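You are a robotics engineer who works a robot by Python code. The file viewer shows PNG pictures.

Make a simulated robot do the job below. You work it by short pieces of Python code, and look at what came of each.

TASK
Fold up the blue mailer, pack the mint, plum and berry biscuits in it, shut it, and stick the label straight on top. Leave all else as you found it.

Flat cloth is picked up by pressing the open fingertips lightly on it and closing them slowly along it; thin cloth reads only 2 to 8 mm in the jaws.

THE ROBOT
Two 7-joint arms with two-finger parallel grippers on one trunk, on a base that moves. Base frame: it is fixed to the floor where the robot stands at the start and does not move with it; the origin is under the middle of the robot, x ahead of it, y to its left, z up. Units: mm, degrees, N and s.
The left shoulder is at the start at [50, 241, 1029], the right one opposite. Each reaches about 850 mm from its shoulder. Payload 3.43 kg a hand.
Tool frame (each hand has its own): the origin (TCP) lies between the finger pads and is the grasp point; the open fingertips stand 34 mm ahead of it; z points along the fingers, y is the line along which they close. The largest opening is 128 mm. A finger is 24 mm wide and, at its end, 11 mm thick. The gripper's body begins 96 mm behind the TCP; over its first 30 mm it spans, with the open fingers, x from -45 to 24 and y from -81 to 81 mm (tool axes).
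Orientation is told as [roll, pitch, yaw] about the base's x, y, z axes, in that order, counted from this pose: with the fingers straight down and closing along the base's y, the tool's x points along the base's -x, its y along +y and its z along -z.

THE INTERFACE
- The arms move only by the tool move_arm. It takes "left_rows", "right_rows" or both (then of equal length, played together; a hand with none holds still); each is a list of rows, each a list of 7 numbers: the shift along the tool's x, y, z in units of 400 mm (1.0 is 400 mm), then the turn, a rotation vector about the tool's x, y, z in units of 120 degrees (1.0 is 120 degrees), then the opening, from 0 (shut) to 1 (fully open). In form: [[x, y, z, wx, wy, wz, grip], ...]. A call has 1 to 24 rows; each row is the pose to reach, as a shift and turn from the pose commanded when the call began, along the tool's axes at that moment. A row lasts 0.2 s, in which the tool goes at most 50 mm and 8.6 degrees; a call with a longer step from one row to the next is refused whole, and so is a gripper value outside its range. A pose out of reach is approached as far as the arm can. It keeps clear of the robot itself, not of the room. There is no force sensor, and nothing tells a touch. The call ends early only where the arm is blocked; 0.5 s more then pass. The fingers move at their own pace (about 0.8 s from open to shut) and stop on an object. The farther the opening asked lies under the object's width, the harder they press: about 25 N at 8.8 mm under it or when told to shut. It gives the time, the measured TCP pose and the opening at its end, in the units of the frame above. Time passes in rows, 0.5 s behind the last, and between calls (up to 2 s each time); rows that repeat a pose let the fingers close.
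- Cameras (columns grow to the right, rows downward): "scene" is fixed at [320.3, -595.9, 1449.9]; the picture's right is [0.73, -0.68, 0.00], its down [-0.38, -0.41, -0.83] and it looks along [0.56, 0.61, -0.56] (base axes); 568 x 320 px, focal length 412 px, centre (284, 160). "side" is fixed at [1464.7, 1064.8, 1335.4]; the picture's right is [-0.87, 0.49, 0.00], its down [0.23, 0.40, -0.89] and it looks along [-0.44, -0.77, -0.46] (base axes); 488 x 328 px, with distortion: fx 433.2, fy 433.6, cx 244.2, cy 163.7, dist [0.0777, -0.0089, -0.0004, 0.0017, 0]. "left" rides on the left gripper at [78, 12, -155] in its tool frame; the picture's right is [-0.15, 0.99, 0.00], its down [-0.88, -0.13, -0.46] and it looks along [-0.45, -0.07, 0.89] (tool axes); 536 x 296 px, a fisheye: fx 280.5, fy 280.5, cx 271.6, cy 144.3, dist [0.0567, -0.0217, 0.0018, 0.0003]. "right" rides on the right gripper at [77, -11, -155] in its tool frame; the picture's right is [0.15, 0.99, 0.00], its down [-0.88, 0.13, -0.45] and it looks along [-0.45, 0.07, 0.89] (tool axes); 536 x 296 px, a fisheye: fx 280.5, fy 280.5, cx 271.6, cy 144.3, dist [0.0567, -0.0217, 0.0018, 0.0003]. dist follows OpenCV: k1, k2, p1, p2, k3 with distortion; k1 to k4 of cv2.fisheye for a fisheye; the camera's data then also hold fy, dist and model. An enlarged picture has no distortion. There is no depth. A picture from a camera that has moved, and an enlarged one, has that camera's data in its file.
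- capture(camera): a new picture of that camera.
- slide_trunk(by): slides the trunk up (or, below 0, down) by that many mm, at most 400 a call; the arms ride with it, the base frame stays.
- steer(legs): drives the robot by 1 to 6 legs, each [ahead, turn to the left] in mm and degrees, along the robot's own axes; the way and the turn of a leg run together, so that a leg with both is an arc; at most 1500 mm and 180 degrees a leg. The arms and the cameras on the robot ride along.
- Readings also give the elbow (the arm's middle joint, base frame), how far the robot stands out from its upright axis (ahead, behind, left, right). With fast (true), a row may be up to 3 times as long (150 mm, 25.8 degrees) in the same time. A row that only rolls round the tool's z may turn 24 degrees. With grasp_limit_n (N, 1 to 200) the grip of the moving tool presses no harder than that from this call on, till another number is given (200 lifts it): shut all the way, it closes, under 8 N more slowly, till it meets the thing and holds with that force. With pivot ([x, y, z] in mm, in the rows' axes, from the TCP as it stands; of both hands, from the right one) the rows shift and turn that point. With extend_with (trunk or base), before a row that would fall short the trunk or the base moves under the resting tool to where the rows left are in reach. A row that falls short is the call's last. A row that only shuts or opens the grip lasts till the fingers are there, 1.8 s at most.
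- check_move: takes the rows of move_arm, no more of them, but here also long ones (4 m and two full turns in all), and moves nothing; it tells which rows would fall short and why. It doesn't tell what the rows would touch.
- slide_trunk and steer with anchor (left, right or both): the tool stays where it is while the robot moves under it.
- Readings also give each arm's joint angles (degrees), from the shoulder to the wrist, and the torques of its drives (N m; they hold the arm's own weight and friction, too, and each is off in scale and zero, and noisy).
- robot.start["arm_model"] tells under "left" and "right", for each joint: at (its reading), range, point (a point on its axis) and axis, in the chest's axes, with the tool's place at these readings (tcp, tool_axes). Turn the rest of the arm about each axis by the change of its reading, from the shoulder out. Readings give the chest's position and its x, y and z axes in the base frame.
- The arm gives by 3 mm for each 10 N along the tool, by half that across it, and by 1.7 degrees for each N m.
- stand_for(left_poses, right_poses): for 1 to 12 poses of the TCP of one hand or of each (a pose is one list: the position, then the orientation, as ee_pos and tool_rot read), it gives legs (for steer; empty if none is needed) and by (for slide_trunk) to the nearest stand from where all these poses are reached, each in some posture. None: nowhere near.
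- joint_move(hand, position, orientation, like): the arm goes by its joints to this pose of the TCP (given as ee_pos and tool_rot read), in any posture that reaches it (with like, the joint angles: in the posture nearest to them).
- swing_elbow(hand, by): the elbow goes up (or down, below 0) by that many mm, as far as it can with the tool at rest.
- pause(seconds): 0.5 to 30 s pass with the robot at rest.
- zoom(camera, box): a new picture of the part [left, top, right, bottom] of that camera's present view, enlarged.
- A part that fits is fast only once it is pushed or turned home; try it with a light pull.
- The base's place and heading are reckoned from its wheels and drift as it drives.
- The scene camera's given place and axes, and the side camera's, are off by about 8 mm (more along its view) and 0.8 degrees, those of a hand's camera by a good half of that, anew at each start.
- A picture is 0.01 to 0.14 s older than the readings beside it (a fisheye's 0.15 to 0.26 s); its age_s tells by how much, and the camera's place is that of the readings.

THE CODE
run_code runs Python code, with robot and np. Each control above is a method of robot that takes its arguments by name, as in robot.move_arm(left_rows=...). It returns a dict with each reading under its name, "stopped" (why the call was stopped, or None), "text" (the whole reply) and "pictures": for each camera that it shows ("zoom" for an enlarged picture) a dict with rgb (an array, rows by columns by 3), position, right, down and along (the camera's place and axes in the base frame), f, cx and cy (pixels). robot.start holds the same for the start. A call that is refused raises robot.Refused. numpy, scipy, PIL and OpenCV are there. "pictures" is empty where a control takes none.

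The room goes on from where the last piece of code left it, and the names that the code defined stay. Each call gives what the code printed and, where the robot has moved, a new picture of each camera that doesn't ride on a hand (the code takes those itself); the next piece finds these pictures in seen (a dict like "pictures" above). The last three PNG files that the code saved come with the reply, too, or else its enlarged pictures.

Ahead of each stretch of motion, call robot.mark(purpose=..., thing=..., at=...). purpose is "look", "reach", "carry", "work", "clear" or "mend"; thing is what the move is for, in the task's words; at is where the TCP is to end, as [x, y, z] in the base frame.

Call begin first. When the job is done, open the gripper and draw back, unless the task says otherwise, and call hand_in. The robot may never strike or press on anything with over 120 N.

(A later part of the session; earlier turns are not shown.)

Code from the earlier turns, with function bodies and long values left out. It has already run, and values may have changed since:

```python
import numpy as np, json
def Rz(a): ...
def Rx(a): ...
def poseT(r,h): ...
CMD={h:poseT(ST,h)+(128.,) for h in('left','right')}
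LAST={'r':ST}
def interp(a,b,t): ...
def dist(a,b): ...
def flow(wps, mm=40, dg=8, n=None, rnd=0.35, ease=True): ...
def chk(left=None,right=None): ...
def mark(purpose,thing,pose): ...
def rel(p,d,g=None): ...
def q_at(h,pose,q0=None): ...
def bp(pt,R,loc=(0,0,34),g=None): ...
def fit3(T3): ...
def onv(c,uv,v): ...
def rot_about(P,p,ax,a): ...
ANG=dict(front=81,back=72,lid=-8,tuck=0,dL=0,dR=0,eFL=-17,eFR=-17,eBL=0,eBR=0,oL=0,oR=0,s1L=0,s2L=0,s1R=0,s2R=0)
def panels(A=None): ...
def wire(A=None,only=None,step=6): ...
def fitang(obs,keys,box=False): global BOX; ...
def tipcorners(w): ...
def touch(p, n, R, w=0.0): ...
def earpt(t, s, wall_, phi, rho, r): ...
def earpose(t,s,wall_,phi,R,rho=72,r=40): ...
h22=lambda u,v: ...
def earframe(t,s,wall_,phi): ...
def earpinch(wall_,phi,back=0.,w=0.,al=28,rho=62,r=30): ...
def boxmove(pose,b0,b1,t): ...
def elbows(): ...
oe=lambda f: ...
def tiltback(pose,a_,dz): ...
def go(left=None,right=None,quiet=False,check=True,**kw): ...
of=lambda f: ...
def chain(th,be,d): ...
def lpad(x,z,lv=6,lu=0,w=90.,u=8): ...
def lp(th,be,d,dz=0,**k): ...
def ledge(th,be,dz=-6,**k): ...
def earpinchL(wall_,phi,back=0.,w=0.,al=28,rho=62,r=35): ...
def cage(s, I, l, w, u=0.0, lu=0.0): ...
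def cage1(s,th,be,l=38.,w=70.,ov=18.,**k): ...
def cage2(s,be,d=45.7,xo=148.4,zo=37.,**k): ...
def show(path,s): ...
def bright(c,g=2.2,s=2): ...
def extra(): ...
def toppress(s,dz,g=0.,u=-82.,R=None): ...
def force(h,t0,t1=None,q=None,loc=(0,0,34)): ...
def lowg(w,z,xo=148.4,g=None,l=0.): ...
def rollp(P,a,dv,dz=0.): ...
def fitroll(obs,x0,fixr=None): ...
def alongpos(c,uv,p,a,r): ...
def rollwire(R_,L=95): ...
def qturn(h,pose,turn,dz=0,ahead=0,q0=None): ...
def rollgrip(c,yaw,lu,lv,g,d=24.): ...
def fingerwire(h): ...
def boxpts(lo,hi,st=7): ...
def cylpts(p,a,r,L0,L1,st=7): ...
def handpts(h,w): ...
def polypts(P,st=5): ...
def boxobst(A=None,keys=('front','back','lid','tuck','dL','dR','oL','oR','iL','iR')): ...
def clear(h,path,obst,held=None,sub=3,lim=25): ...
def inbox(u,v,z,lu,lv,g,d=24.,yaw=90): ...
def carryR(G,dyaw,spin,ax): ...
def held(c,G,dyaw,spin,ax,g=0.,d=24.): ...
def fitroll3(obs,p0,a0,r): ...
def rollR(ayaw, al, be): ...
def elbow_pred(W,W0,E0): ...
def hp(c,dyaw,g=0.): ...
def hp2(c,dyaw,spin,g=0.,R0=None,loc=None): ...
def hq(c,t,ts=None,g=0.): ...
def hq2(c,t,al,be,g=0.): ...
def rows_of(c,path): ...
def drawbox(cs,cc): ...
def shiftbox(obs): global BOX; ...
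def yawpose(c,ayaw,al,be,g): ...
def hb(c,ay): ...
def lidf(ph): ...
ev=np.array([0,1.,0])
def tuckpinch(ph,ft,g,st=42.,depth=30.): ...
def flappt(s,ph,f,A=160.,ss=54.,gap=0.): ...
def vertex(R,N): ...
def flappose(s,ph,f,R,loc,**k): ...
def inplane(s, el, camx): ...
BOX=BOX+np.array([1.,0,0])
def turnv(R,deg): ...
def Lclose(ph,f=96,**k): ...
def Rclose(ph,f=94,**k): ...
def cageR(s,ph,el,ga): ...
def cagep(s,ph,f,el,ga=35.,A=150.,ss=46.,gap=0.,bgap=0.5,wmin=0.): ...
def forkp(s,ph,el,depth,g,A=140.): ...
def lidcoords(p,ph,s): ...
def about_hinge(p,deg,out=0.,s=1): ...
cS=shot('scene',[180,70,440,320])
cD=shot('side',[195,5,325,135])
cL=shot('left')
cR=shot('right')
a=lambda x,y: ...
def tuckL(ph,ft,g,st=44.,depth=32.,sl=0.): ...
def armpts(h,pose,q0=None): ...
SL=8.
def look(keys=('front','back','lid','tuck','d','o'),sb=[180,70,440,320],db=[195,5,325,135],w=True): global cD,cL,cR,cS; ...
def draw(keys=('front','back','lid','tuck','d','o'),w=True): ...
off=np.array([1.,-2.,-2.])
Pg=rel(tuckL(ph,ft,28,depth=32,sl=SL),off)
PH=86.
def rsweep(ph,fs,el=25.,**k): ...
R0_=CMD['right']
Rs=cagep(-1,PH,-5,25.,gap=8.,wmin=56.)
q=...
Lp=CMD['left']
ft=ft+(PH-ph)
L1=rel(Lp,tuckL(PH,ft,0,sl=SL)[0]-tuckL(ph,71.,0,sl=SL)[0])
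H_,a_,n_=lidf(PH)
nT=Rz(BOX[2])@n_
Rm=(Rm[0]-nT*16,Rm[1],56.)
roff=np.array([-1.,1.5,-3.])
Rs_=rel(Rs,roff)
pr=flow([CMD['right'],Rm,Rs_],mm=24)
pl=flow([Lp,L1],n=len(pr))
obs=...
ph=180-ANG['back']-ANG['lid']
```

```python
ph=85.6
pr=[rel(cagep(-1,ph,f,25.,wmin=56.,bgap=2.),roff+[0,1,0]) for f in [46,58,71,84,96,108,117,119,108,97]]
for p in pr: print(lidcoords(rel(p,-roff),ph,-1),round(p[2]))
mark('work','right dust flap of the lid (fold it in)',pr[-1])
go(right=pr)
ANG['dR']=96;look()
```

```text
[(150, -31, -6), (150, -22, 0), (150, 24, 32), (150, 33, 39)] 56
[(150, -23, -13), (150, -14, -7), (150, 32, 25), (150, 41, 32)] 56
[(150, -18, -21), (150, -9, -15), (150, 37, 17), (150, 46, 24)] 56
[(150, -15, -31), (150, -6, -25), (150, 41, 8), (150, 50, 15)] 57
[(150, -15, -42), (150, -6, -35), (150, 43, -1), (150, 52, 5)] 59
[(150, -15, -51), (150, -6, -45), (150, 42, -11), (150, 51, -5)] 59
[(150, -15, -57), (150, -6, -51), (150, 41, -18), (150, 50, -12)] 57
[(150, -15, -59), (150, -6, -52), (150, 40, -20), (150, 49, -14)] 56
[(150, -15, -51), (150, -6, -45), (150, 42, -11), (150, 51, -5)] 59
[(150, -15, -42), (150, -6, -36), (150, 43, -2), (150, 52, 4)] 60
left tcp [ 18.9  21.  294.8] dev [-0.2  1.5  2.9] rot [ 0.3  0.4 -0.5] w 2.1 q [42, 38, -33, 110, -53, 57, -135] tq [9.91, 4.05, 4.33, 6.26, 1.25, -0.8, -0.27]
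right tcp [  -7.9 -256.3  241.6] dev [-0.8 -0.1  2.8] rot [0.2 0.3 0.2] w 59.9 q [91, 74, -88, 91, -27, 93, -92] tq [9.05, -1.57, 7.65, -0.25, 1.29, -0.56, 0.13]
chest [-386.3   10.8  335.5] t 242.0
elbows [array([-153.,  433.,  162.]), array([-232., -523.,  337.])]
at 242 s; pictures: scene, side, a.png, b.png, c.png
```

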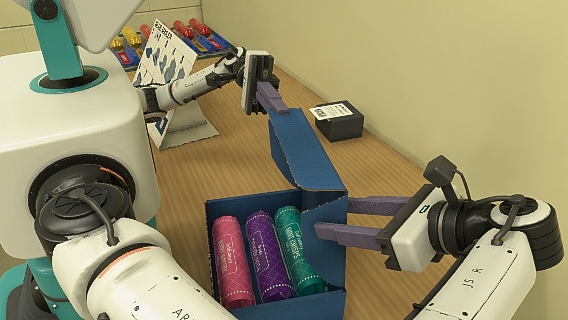

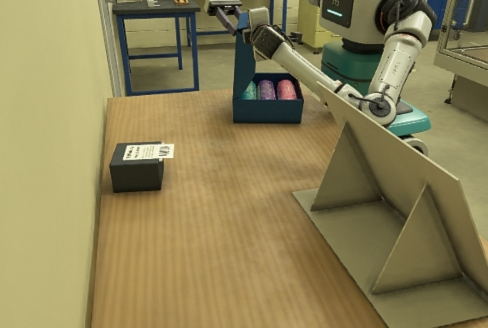

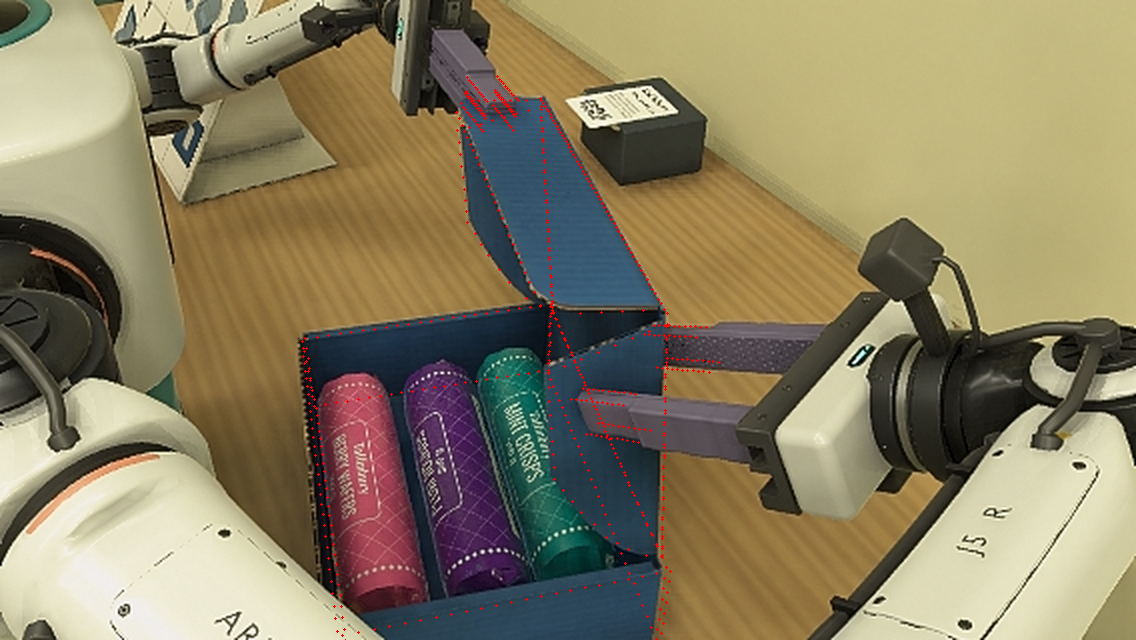

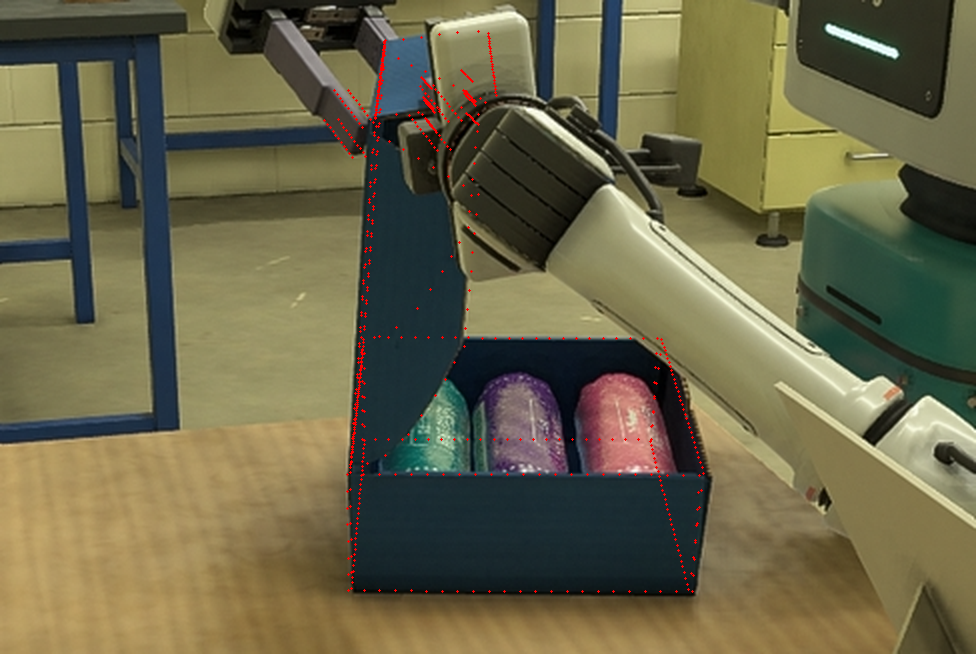

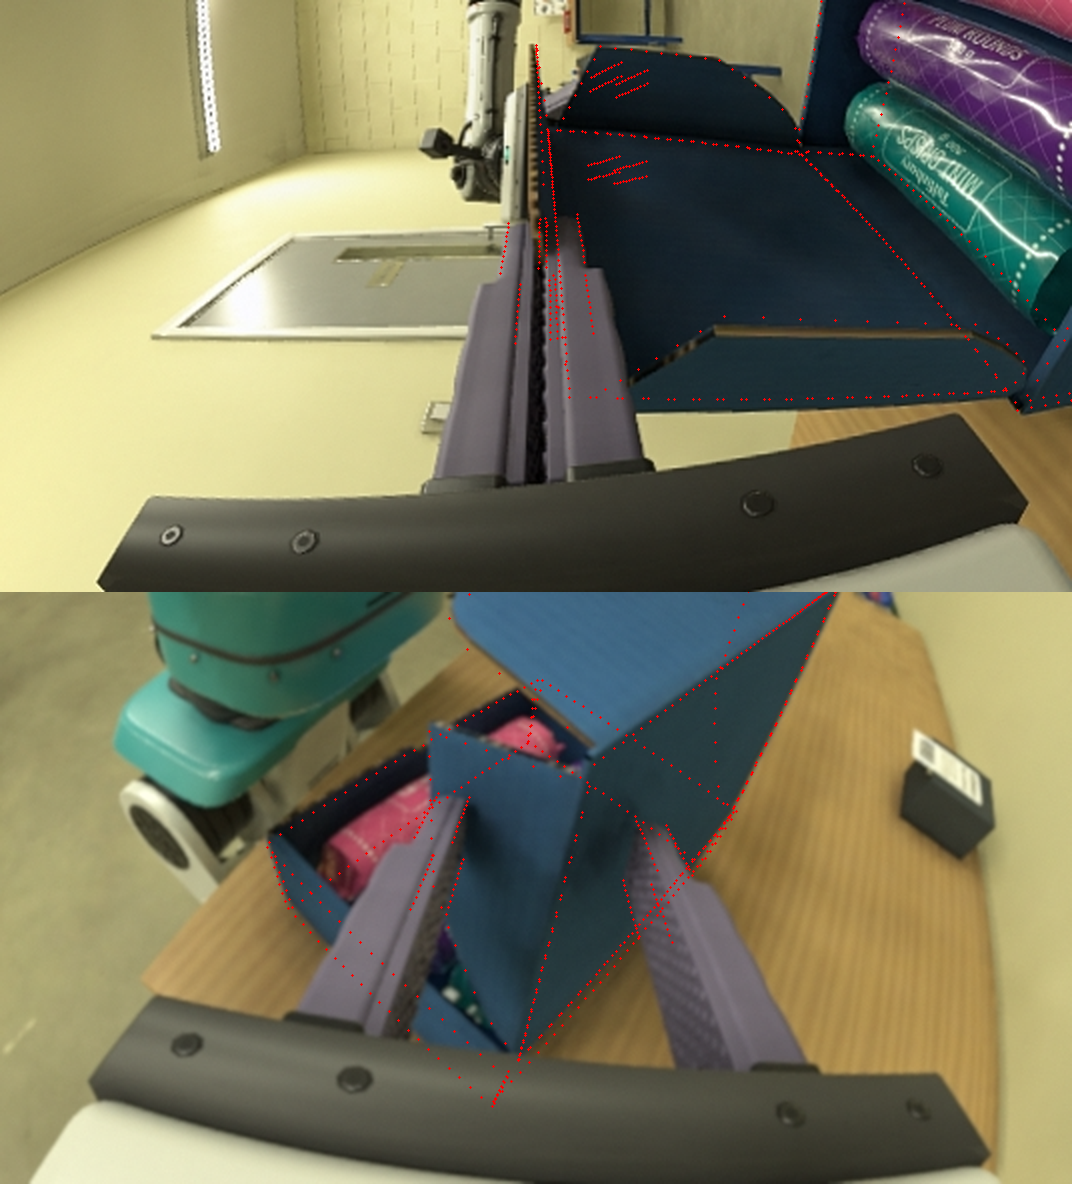

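```python
obs=[(cD,a(353,592),'floor',2),(cD,a(696,593),'floor',3),(cD,a(710,475),'front',2),
(cS,a(300,335),'front',2),(cS,a(662,309),'lid',1),(cS,a(543,98),'lid',2),(cS,a(553,480),'dR',5),(cS,a(546,366),'dR',6),(cS,a(661,563),'back',1),
(cR,a(595,160),'lid',1),(cR,a(431,133),'dR',6),(cR,a(268,240),'front',1),(cR,a(526,94),'front',2),(cL,a(716,331),'dL',6),(cL,a(597,48),'dR',6),(cS,a(466,218),'dL',5),(cS,a(556,305),'tuck',2),(cL,a(548,129),'lid',1)]
fitang(obs,['lid','dL','dR','back','front','tuck'],box=True)
ph=180-ANG['back']-ANG['lid'];print(ph,lidcoords(poseT(LAST['r'],'right')+(60,),ph,-1));draw()
```

```text
{'lid': 4.5, 'dL': 64.1, 'dR': 95.6, 'back': 89.2, 'front': 85.8, 'tuck': 79.6} [-61.8 -93.6 -15.6] [ 1.3 -0.2 -1.5  0.9  0.   0.3 -1.7  3.4  2.4  2.1 -0.  -1.1 -2.3 -2.3
 -0.6  2.9 -1.1  3.   1.3  5.5 -0.1 -0.   0.6  1.3  8.6 -6.5  3.6 -0.1
  1.3 -1.6  1.8  1.  -4.2 -0.2 -0.2  0.4]
86.33459993477506 [(150, -15, -42), (150, -6, -36), (149, 43, 0), (149, 52, 6)]
at 242 s; pictures: a.png, b.png, c.png
```

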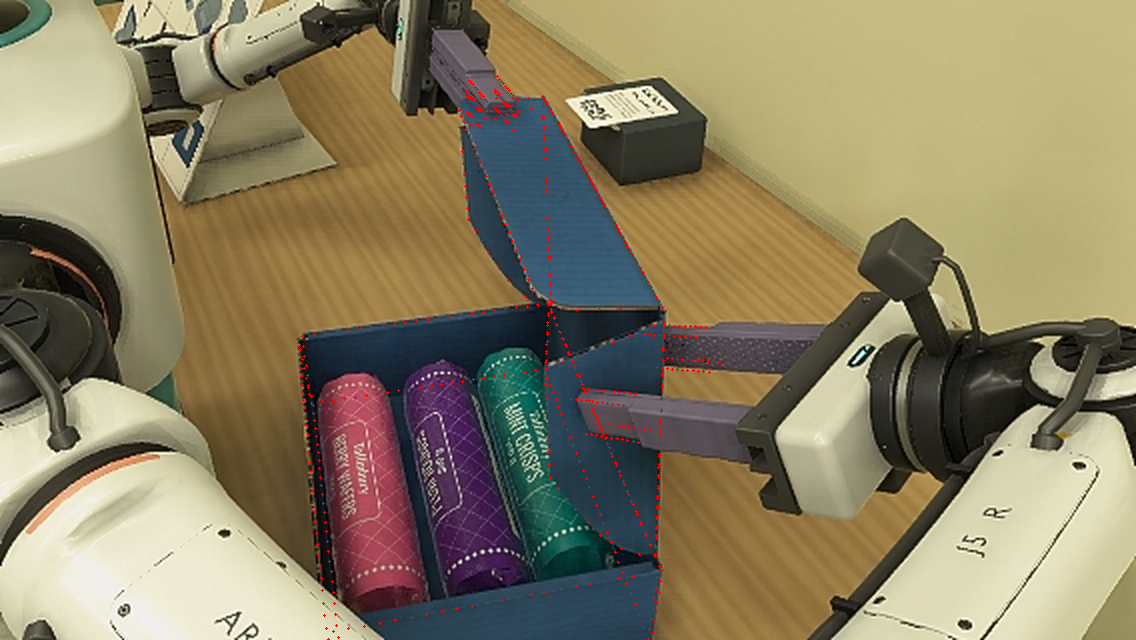

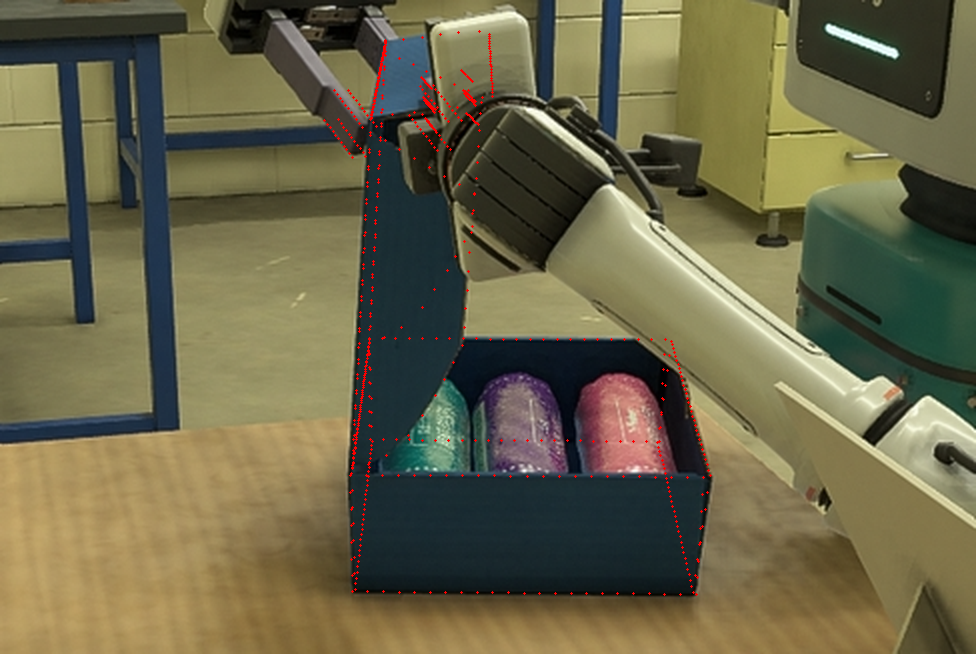

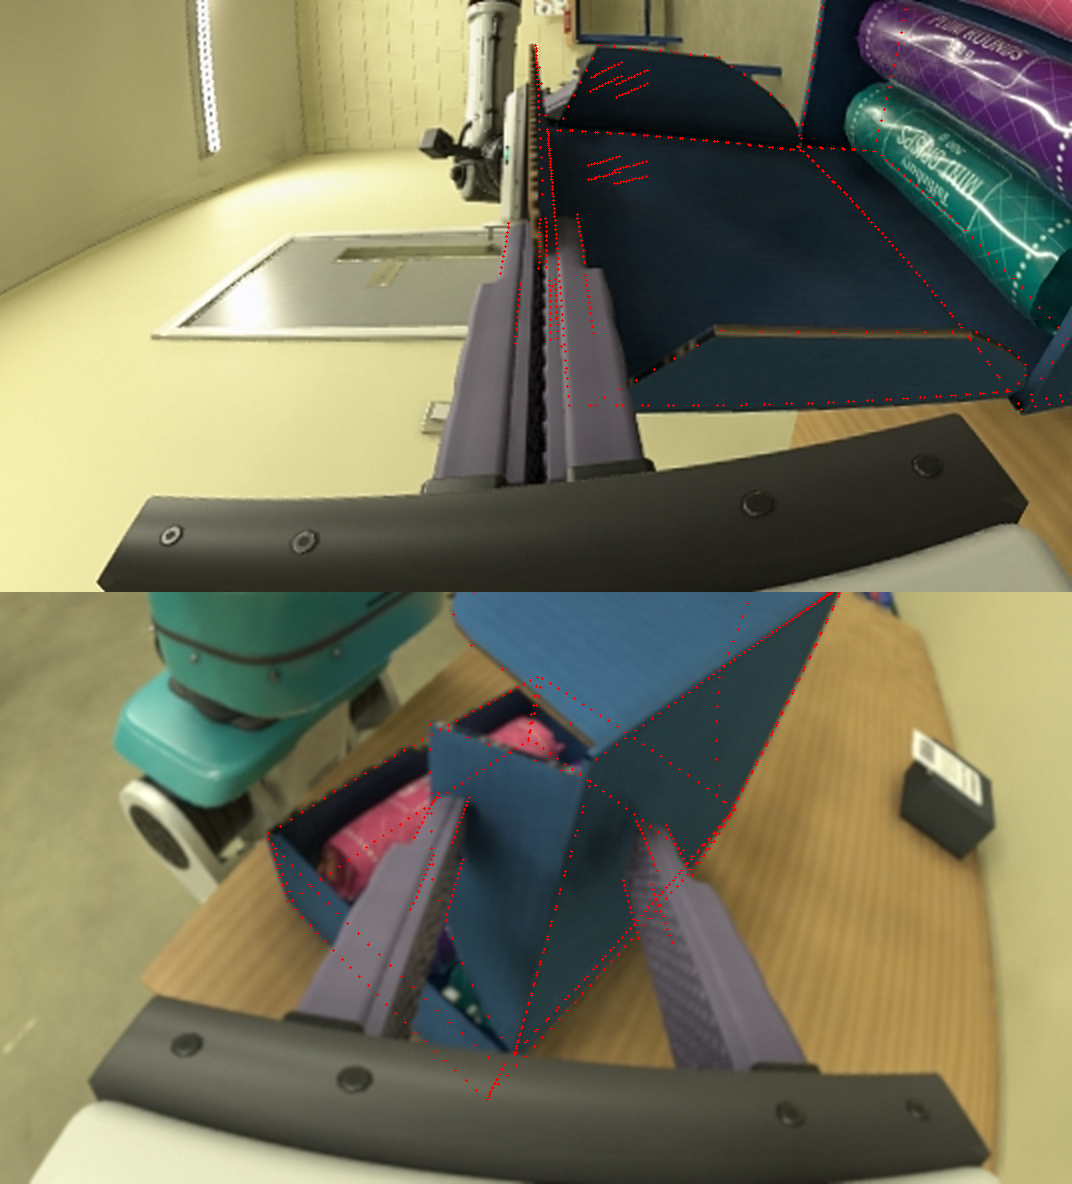

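```python
def pushflap(s,ph,f,Rb,g=0.,A=150.,ss=44.,gap=0.):
    P,N=flappt(s,ph,f,A,ss,gap)
    V=np.array([Rb[:,0]*x+Rb[:,1]*y for x in(-11.3,11.3) for y in(-10.5-g/2,10.5+g/2)])
    return bp(P-N*(V@N).min()+Rb[:,2]*0.7,Rb,(0,0,34),g)
Lp=CMD['left'];vB=Rz(BOX[2])@ev
Rb0=Rz(BOX[2]).T@Lp[1];print(Rb0.round(2))
Rb1=Rx(20)@Rb0;print(Rb1[:,2].round(2))
loff=np.array([1.,-1.5,-2.])
Rb2=Rx(32)@Rb0
Lo=rel(Lp,[0,0,3],24.)
La=rel(Lo,vB*62);Lb=rel(pushflap(1,ph,64,Rb1,g=0.,A=172,gap=24),loff);Lb=(Lb[0],interp(La,Lb,0.7)[1],6.)
Lc=rel(pushflap(1,ph,64,Rb1,A=152,gap=3),loff);Ld=rel(pushflap(1,ph,94,Rb1),loff)
pl=flow([Lo,La,Lb,Lc,Ld],mm=28)
clear('left',pl[:-3],boxobst({'tuck':72},keys=('lid','tuck','dL')))
for p in pl: print(p[0].round(),round(p[2]),lidcoords(p,ph,1))
def lower(phs):
    L=[];R_=[]
    for x in phs:
        t=(ph-x)/(ph-38)
        Rb=interp((np.zeros(3),Rb1,0),(np.zeros(3),Rb2,0),t)[1]
        L.append(rel(pushflap(1,x,94,Rb),loff));R_.append(rel(cagep(-1,x,95,25-19*t,bgap=0.5,wmin=56.),roff+[0,0.5,0]))
    return L,R_
Ll,Rl=lower([82,76,70,64,58,51,44,38])
for h,P_ in(('left',Ll),('right',Rl)):
    q=None
    for p in P_:
        q,pp=armpts(h,p,q);print(h,q,pp[3].round(),pp[5].round(),round(p[2]))
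chk(left=pl+Ll,right=[CMD['right']]*len(pl)+Rl)
```

```text
[[-0.98 -0.13  0.17]
 [-0.17 -0.   -0.99]
 [ 0.13 -0.99 -0.02]]
[ 0.17 -0.92 -0.35]
clearance {('fingers', 'tuck'): (6.6, 0.0), ('fingers', 'dL'): (1.5, 1.3)}
[ 23.  35. 295.] 24 [(196, 44, -22), (207, 42, -22), (231, 38, -22), (242, 35, -22)]
[ 31.  61. 295.] 24 [(196, 44, 5), (207, 42, 5), (231, 38, 6), (241, 35, 6)]
[ 42.  83. 285.] 19 [(187, 39, 31), (198, 37, 30), (217, 34, 29), (227, 31, 28)]
[ 56.  92. 265.] 9 [(166, 29, 45), (177, 27, 43), (186, 25, 41), (197, 23, 39)]
[ 52.  84. 244.] 2 [(146, 32, 39), (156, 30, 35), (158, 29, 35), (168, 27, 31)]
[ 37.  64. 236.] 0 [(138, 41, 16), (148, 39, 12), (148, 39, 12), (159, 37, 8)]
[ 31.  55. 235.] 0 [(138, 45, 5), (148, 43, 2), (148, 43, 2), (158, 41, -2)]
left [  44.   42.  -32.  112.  -67.   70. -131.] [-158.  451.  176.] [ 38. 275. 322.] 0
left [  42.   44.  -31.  115.  -68.   71. -130.] [-168.  459.  176.] [ 25. 279. 320.] 0
left [  40.   46.  -31.  118.  -69.   70. -129.] [-179.  467.  176.] [ 11. 280. 315.] 0
left [  38.   48.  -30.  121.  -70.   69. -129.] [-189.  475.  177.] [ -2. 283. 313.] 0
left [  36.   49.  -30.  123.  -71.   69. -129.] [-197.  479.  175.] [-12. 281. 306.] 0
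left [  34.   51.  -31.  126.  -73.   68. -129.] [-207.  486.  177.] [-26. 278. 298.] 0
left [  32.   53.  -32.  128.  -74.   66. -129.] [-217.  493.  179.] [-37. 278. 288.] 0
left [  31.   55.  -33.  129.  -76.   65. -130.] [-224.  499.  184.] [-43. 280. 281.] 0
right [ 80.  78. -77.  97. -29.  90. -93.] [-255. -530.  326.] [  35. -454.  343.] 57
right [ 74.  82. -70. 102. -30.  86. -97.] [-277. -535.  325.] [  12. -455.  348.] 57
right [  67.   86.  -65.  108.  -31.   83. -102.] [-298. -539.  328.] [ -12. -447.  340.] 57
right [  61.   90.  -61.  113.  -30.   79. -108.] [-318. -541.  336.] [ -34. -443.  336.] 56
right [  57.   94.  -60.  117.  -30.   75. -115.] [-336. -541.  346.] [ -53. -440.  328.] 56
right [  58.   98.  -65.  121.  -29.   70. -124.] [-355. -540.  356.] [ -75. -438.  315.] 56
right [  64.  100.  -73.  125.  -31.   67. -132.] [-367. -539.  356.] [ -91. -429.  306.] 56
right [  70.  102.  -82.  127.  -33.   64. -137.] [-379. -538.  354.] [-106. -429.  291.] 56
15 rows: every row is in reach
at 242 s; pictures: scene, side
```

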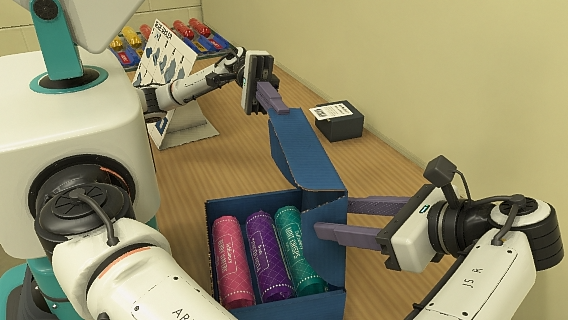

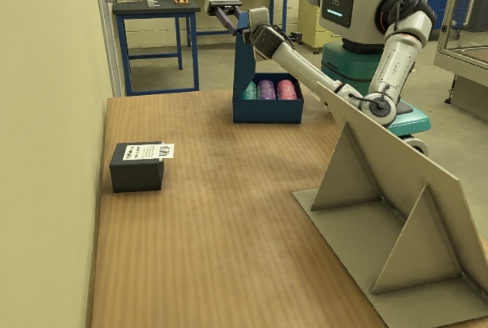

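```python
Lo=rel(Lp,[0,0,3],22.)
La=rel(Lo,vB*72+[0,0,3])
pl=flow([Lo,La,Lb,Lc,Ld],mm=28,rnd=0.3)
clear('left',pl[:-3],boxobst({'tuck':72},keys=('lid','tuck','dL')))
mark('work','left dust flap of the lid (push it in)',Ld)
if go(left=[Lo],quiet=True): go(left=pl)
ANG['dL']=94;ANG['tuck']=71;look()
```

```text
clearance {('fingers', 'tuck'): (6.4, 0.0), ('fingers', 'dL'): (4.1, 0.0)}
left tcp [ 29.8  56.5 236.7] dev [-0.7  1.3  1.8] rot [-0.2  0.2 -0.2] w 0.1 q [48, 44, -38, 109, -63, 67, -134] tq [8.75, 4.3, 4.19, 4.02, 1.0, -0.23, -0.16]
right tcp [  -8.  -256.3  241.7] dev [-0.9 -0.1  2.9] rot [0.2 0.3 0.2] w 59.8 q [91, 74, -89, 91, -27, 93, -93] tq [9.14, -1.4, 7.47, -0.21, 1.29, -0.47, 0.13]
chest [-386.    11.6  335.4] t 245.3
elbows [array([-154.,  459.,  193.]), array([-233., -525.,  336.])]
at 245 s; pictures: scene, side, a.png, b.png, c.png
```

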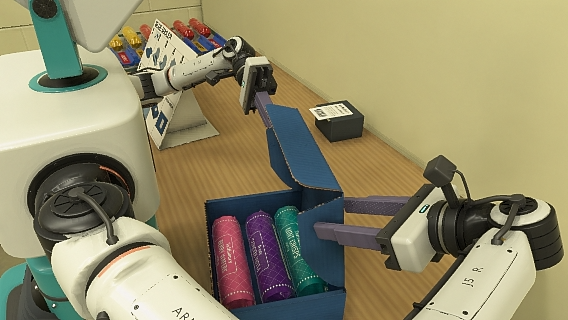

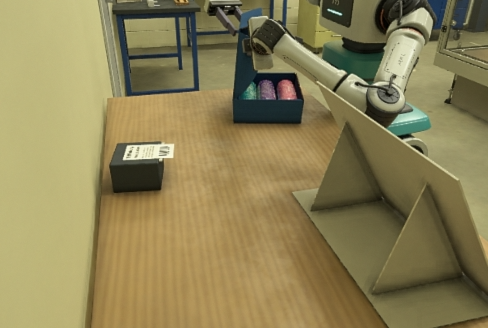

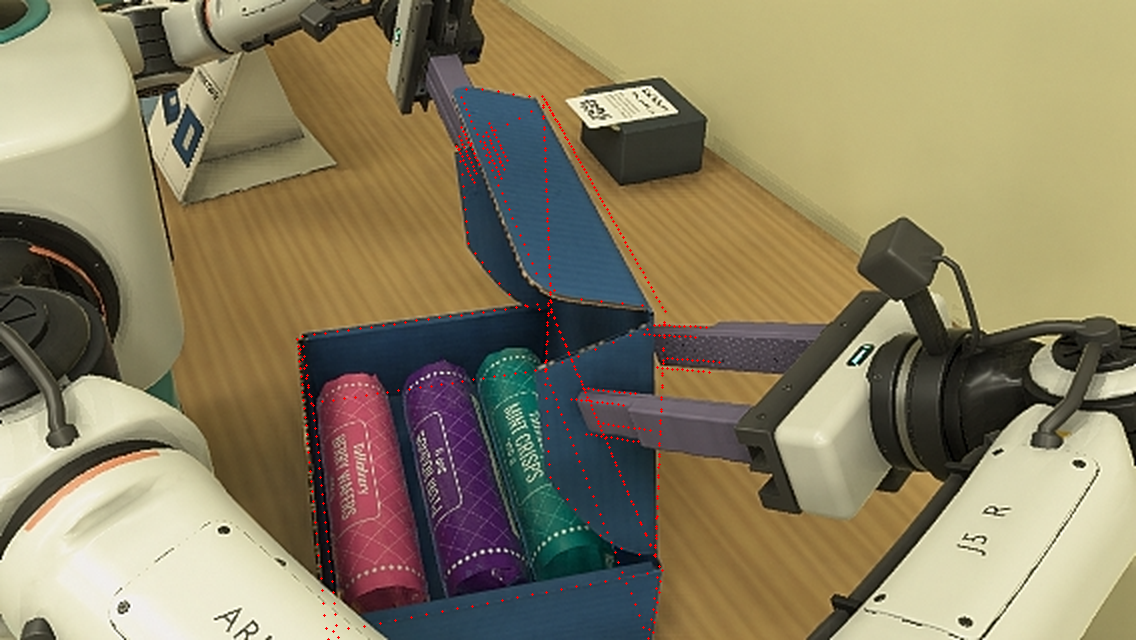

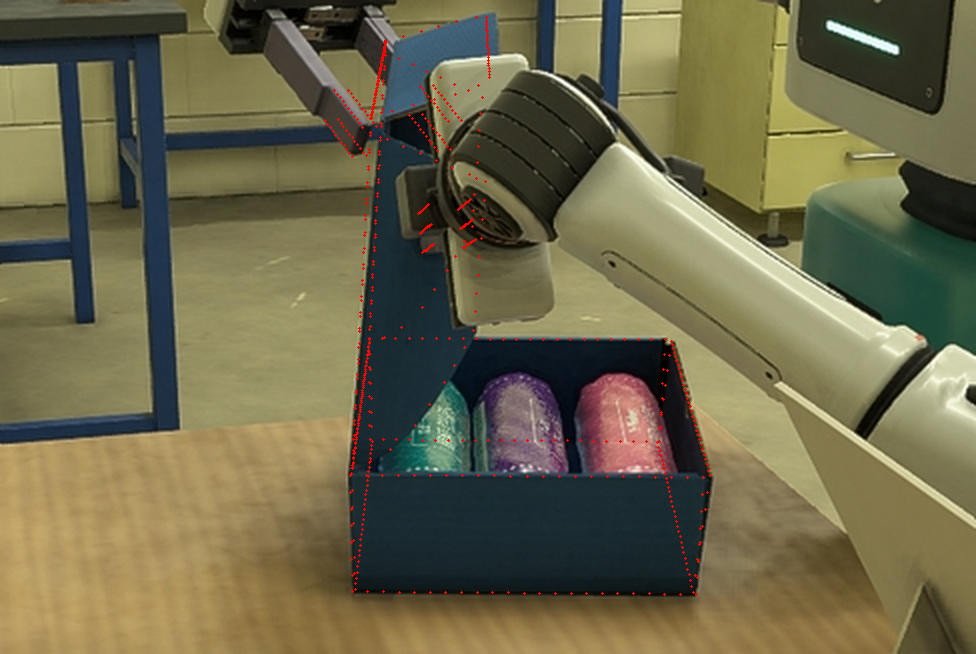

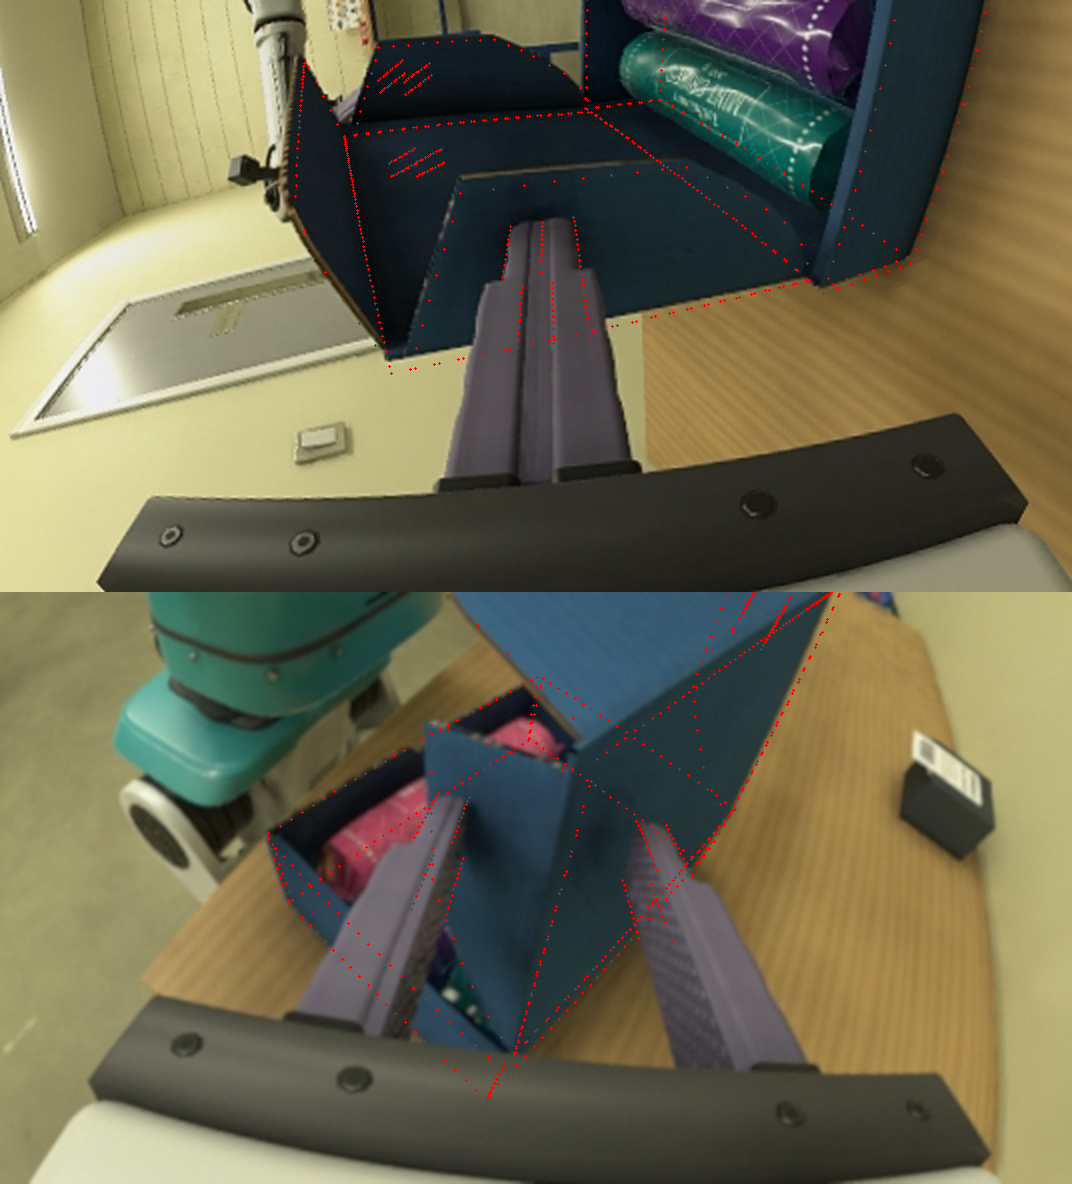

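```python
Ll,Rl=lower([83,77,70,63,57,55])
mark('work','lid of the mailer (lower it, flaps inside)',Rl[-1])
go(left=Ll,right=Rl)
ANG['lid']=180-ANG['back']-55;look()
```

```text
left tcp [-36.5  73.5 192.6] dev [-0.9 -0.1  3.2] rot [-0. -0. -0.] w 0.1 q [40, 55, -37, 125, -68, 63, -131] tq [7.44, 5.33, 4.35, 3.99, 0.85, -0.38, -0.07]
right tcp [ -88.1 -237.9  207.4] dev [-2.1 -2.1  3.5] rot [0.2 0.2 0.2] w 59.5 q [86, 95, -88, 119, -31, 75, -117] tq [4.51, -0.53, 6.49, 0.92, 0.99, 0.08, 0.1]
chest [-385.9   11.5  335.4] t 247.5
elbows [array([-201.,  500.,  204.]), array([-344., -538.,  337.])]
at 247 s; pictures: scene, side, a.png, b.png, c.png
```

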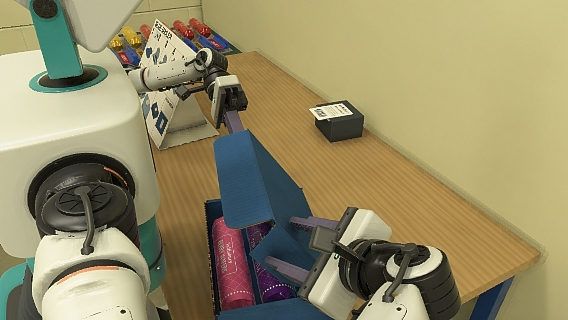

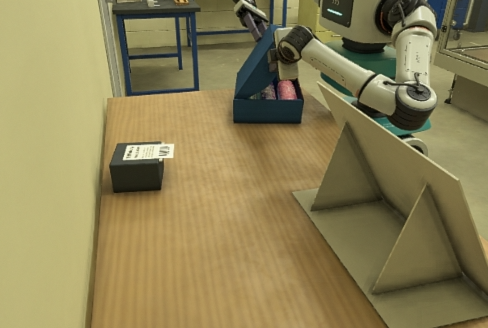

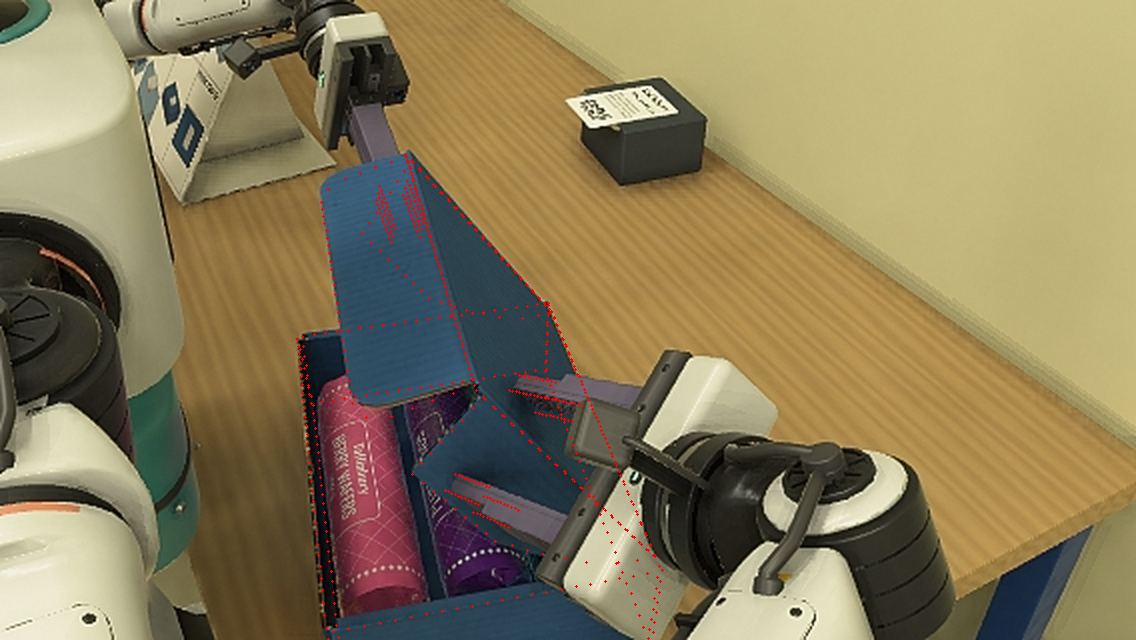

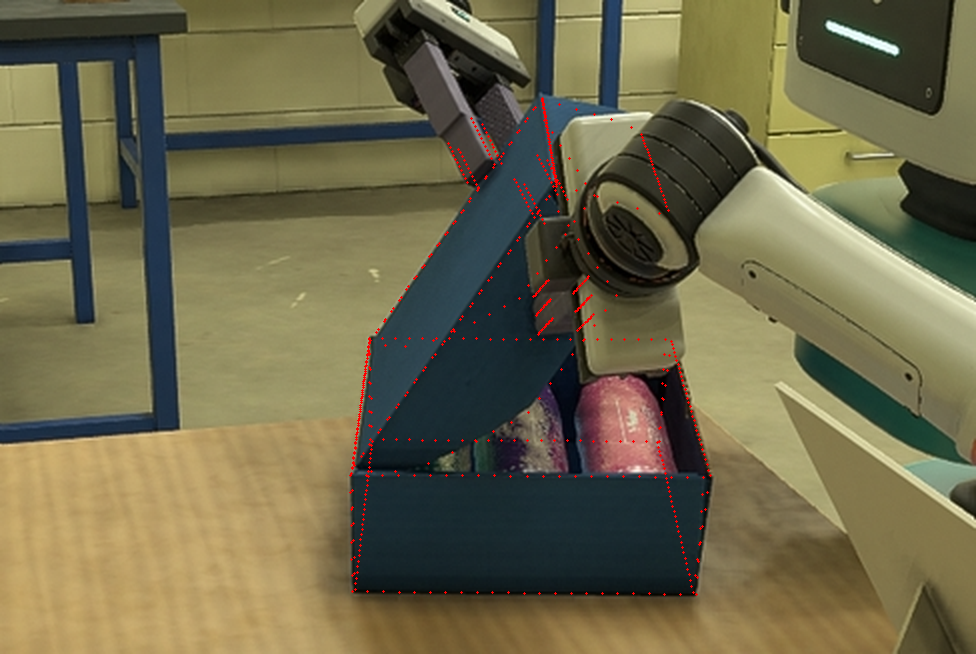

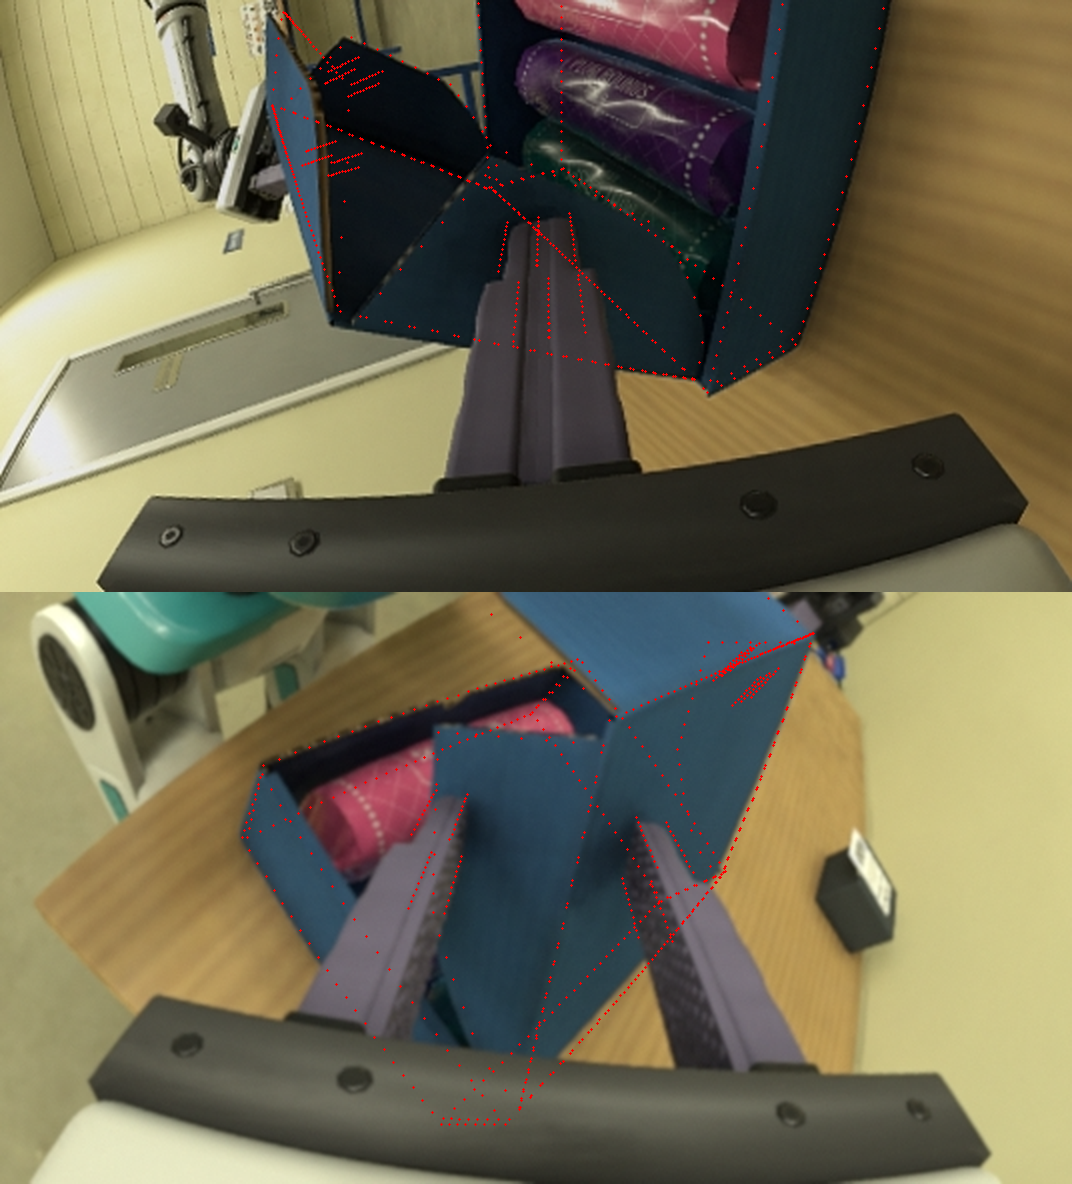

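```python
def lower2(phs):
    L=[];R_=[]
    for x in phs:
        t=min(1.,(ph-x)/(ph-38))
        Rb=interp((np.zeros(3),Rb1,0),(np.zeros(3),Rb2,0),t)[1]
        L.append(rel(pushflap(1,x,93.5,Rb,A=152),loff));R_.append(rel(cagep(-1,x,94,25-19*t,bgap=0.5,wmin=56.,A=152),roff+[0,0.5,0]))
    return L,R_
Ll,Rl=lower2([51,45,39,34,31])
ob=boxobst({'lid':180-ANG['back']-31},keys=('oL','oR','iL','iR','front'))
clear('left',Ll,ob);clear('right',Rl,ob)
mark('work','lid of the mailer (lower it, flaps inside)',Rl[-1])
go(left=Ll,right=Rl)
ANG['lid']=180-ANG['back']-31;look()
```

```text
clearance {}
clearance {}
left tcp [-66.3  85.1 135.9] dev [-1.2  3.1  1.6] rot [-0.4  0.4  0.3] w 0.1 q [32, 61, -40, 130, -73, 58, -135] tq [7.03, 6.34, 3.71, 4.73, 0.96, -0.27, -0.06]
right tcp [-127.5 -224.6  161. ] dev [-0.3 -0.1  5.5] rot [ 0.3  0.2 -0.1] w 55.8 q [84, 107, -96, 132, -38, 62, -140] tq [0.86, -0.14, 4.99, 1.09, 0.79, 0.02, 0.05]
chest [-385.5   10.7  334.8] t 248.8
elbows [array([-236.,  517.,  206.]), array([-406., -536.,  342.])]
at 249 s; pictures: scene, side, a.png, b.png, c.png
```

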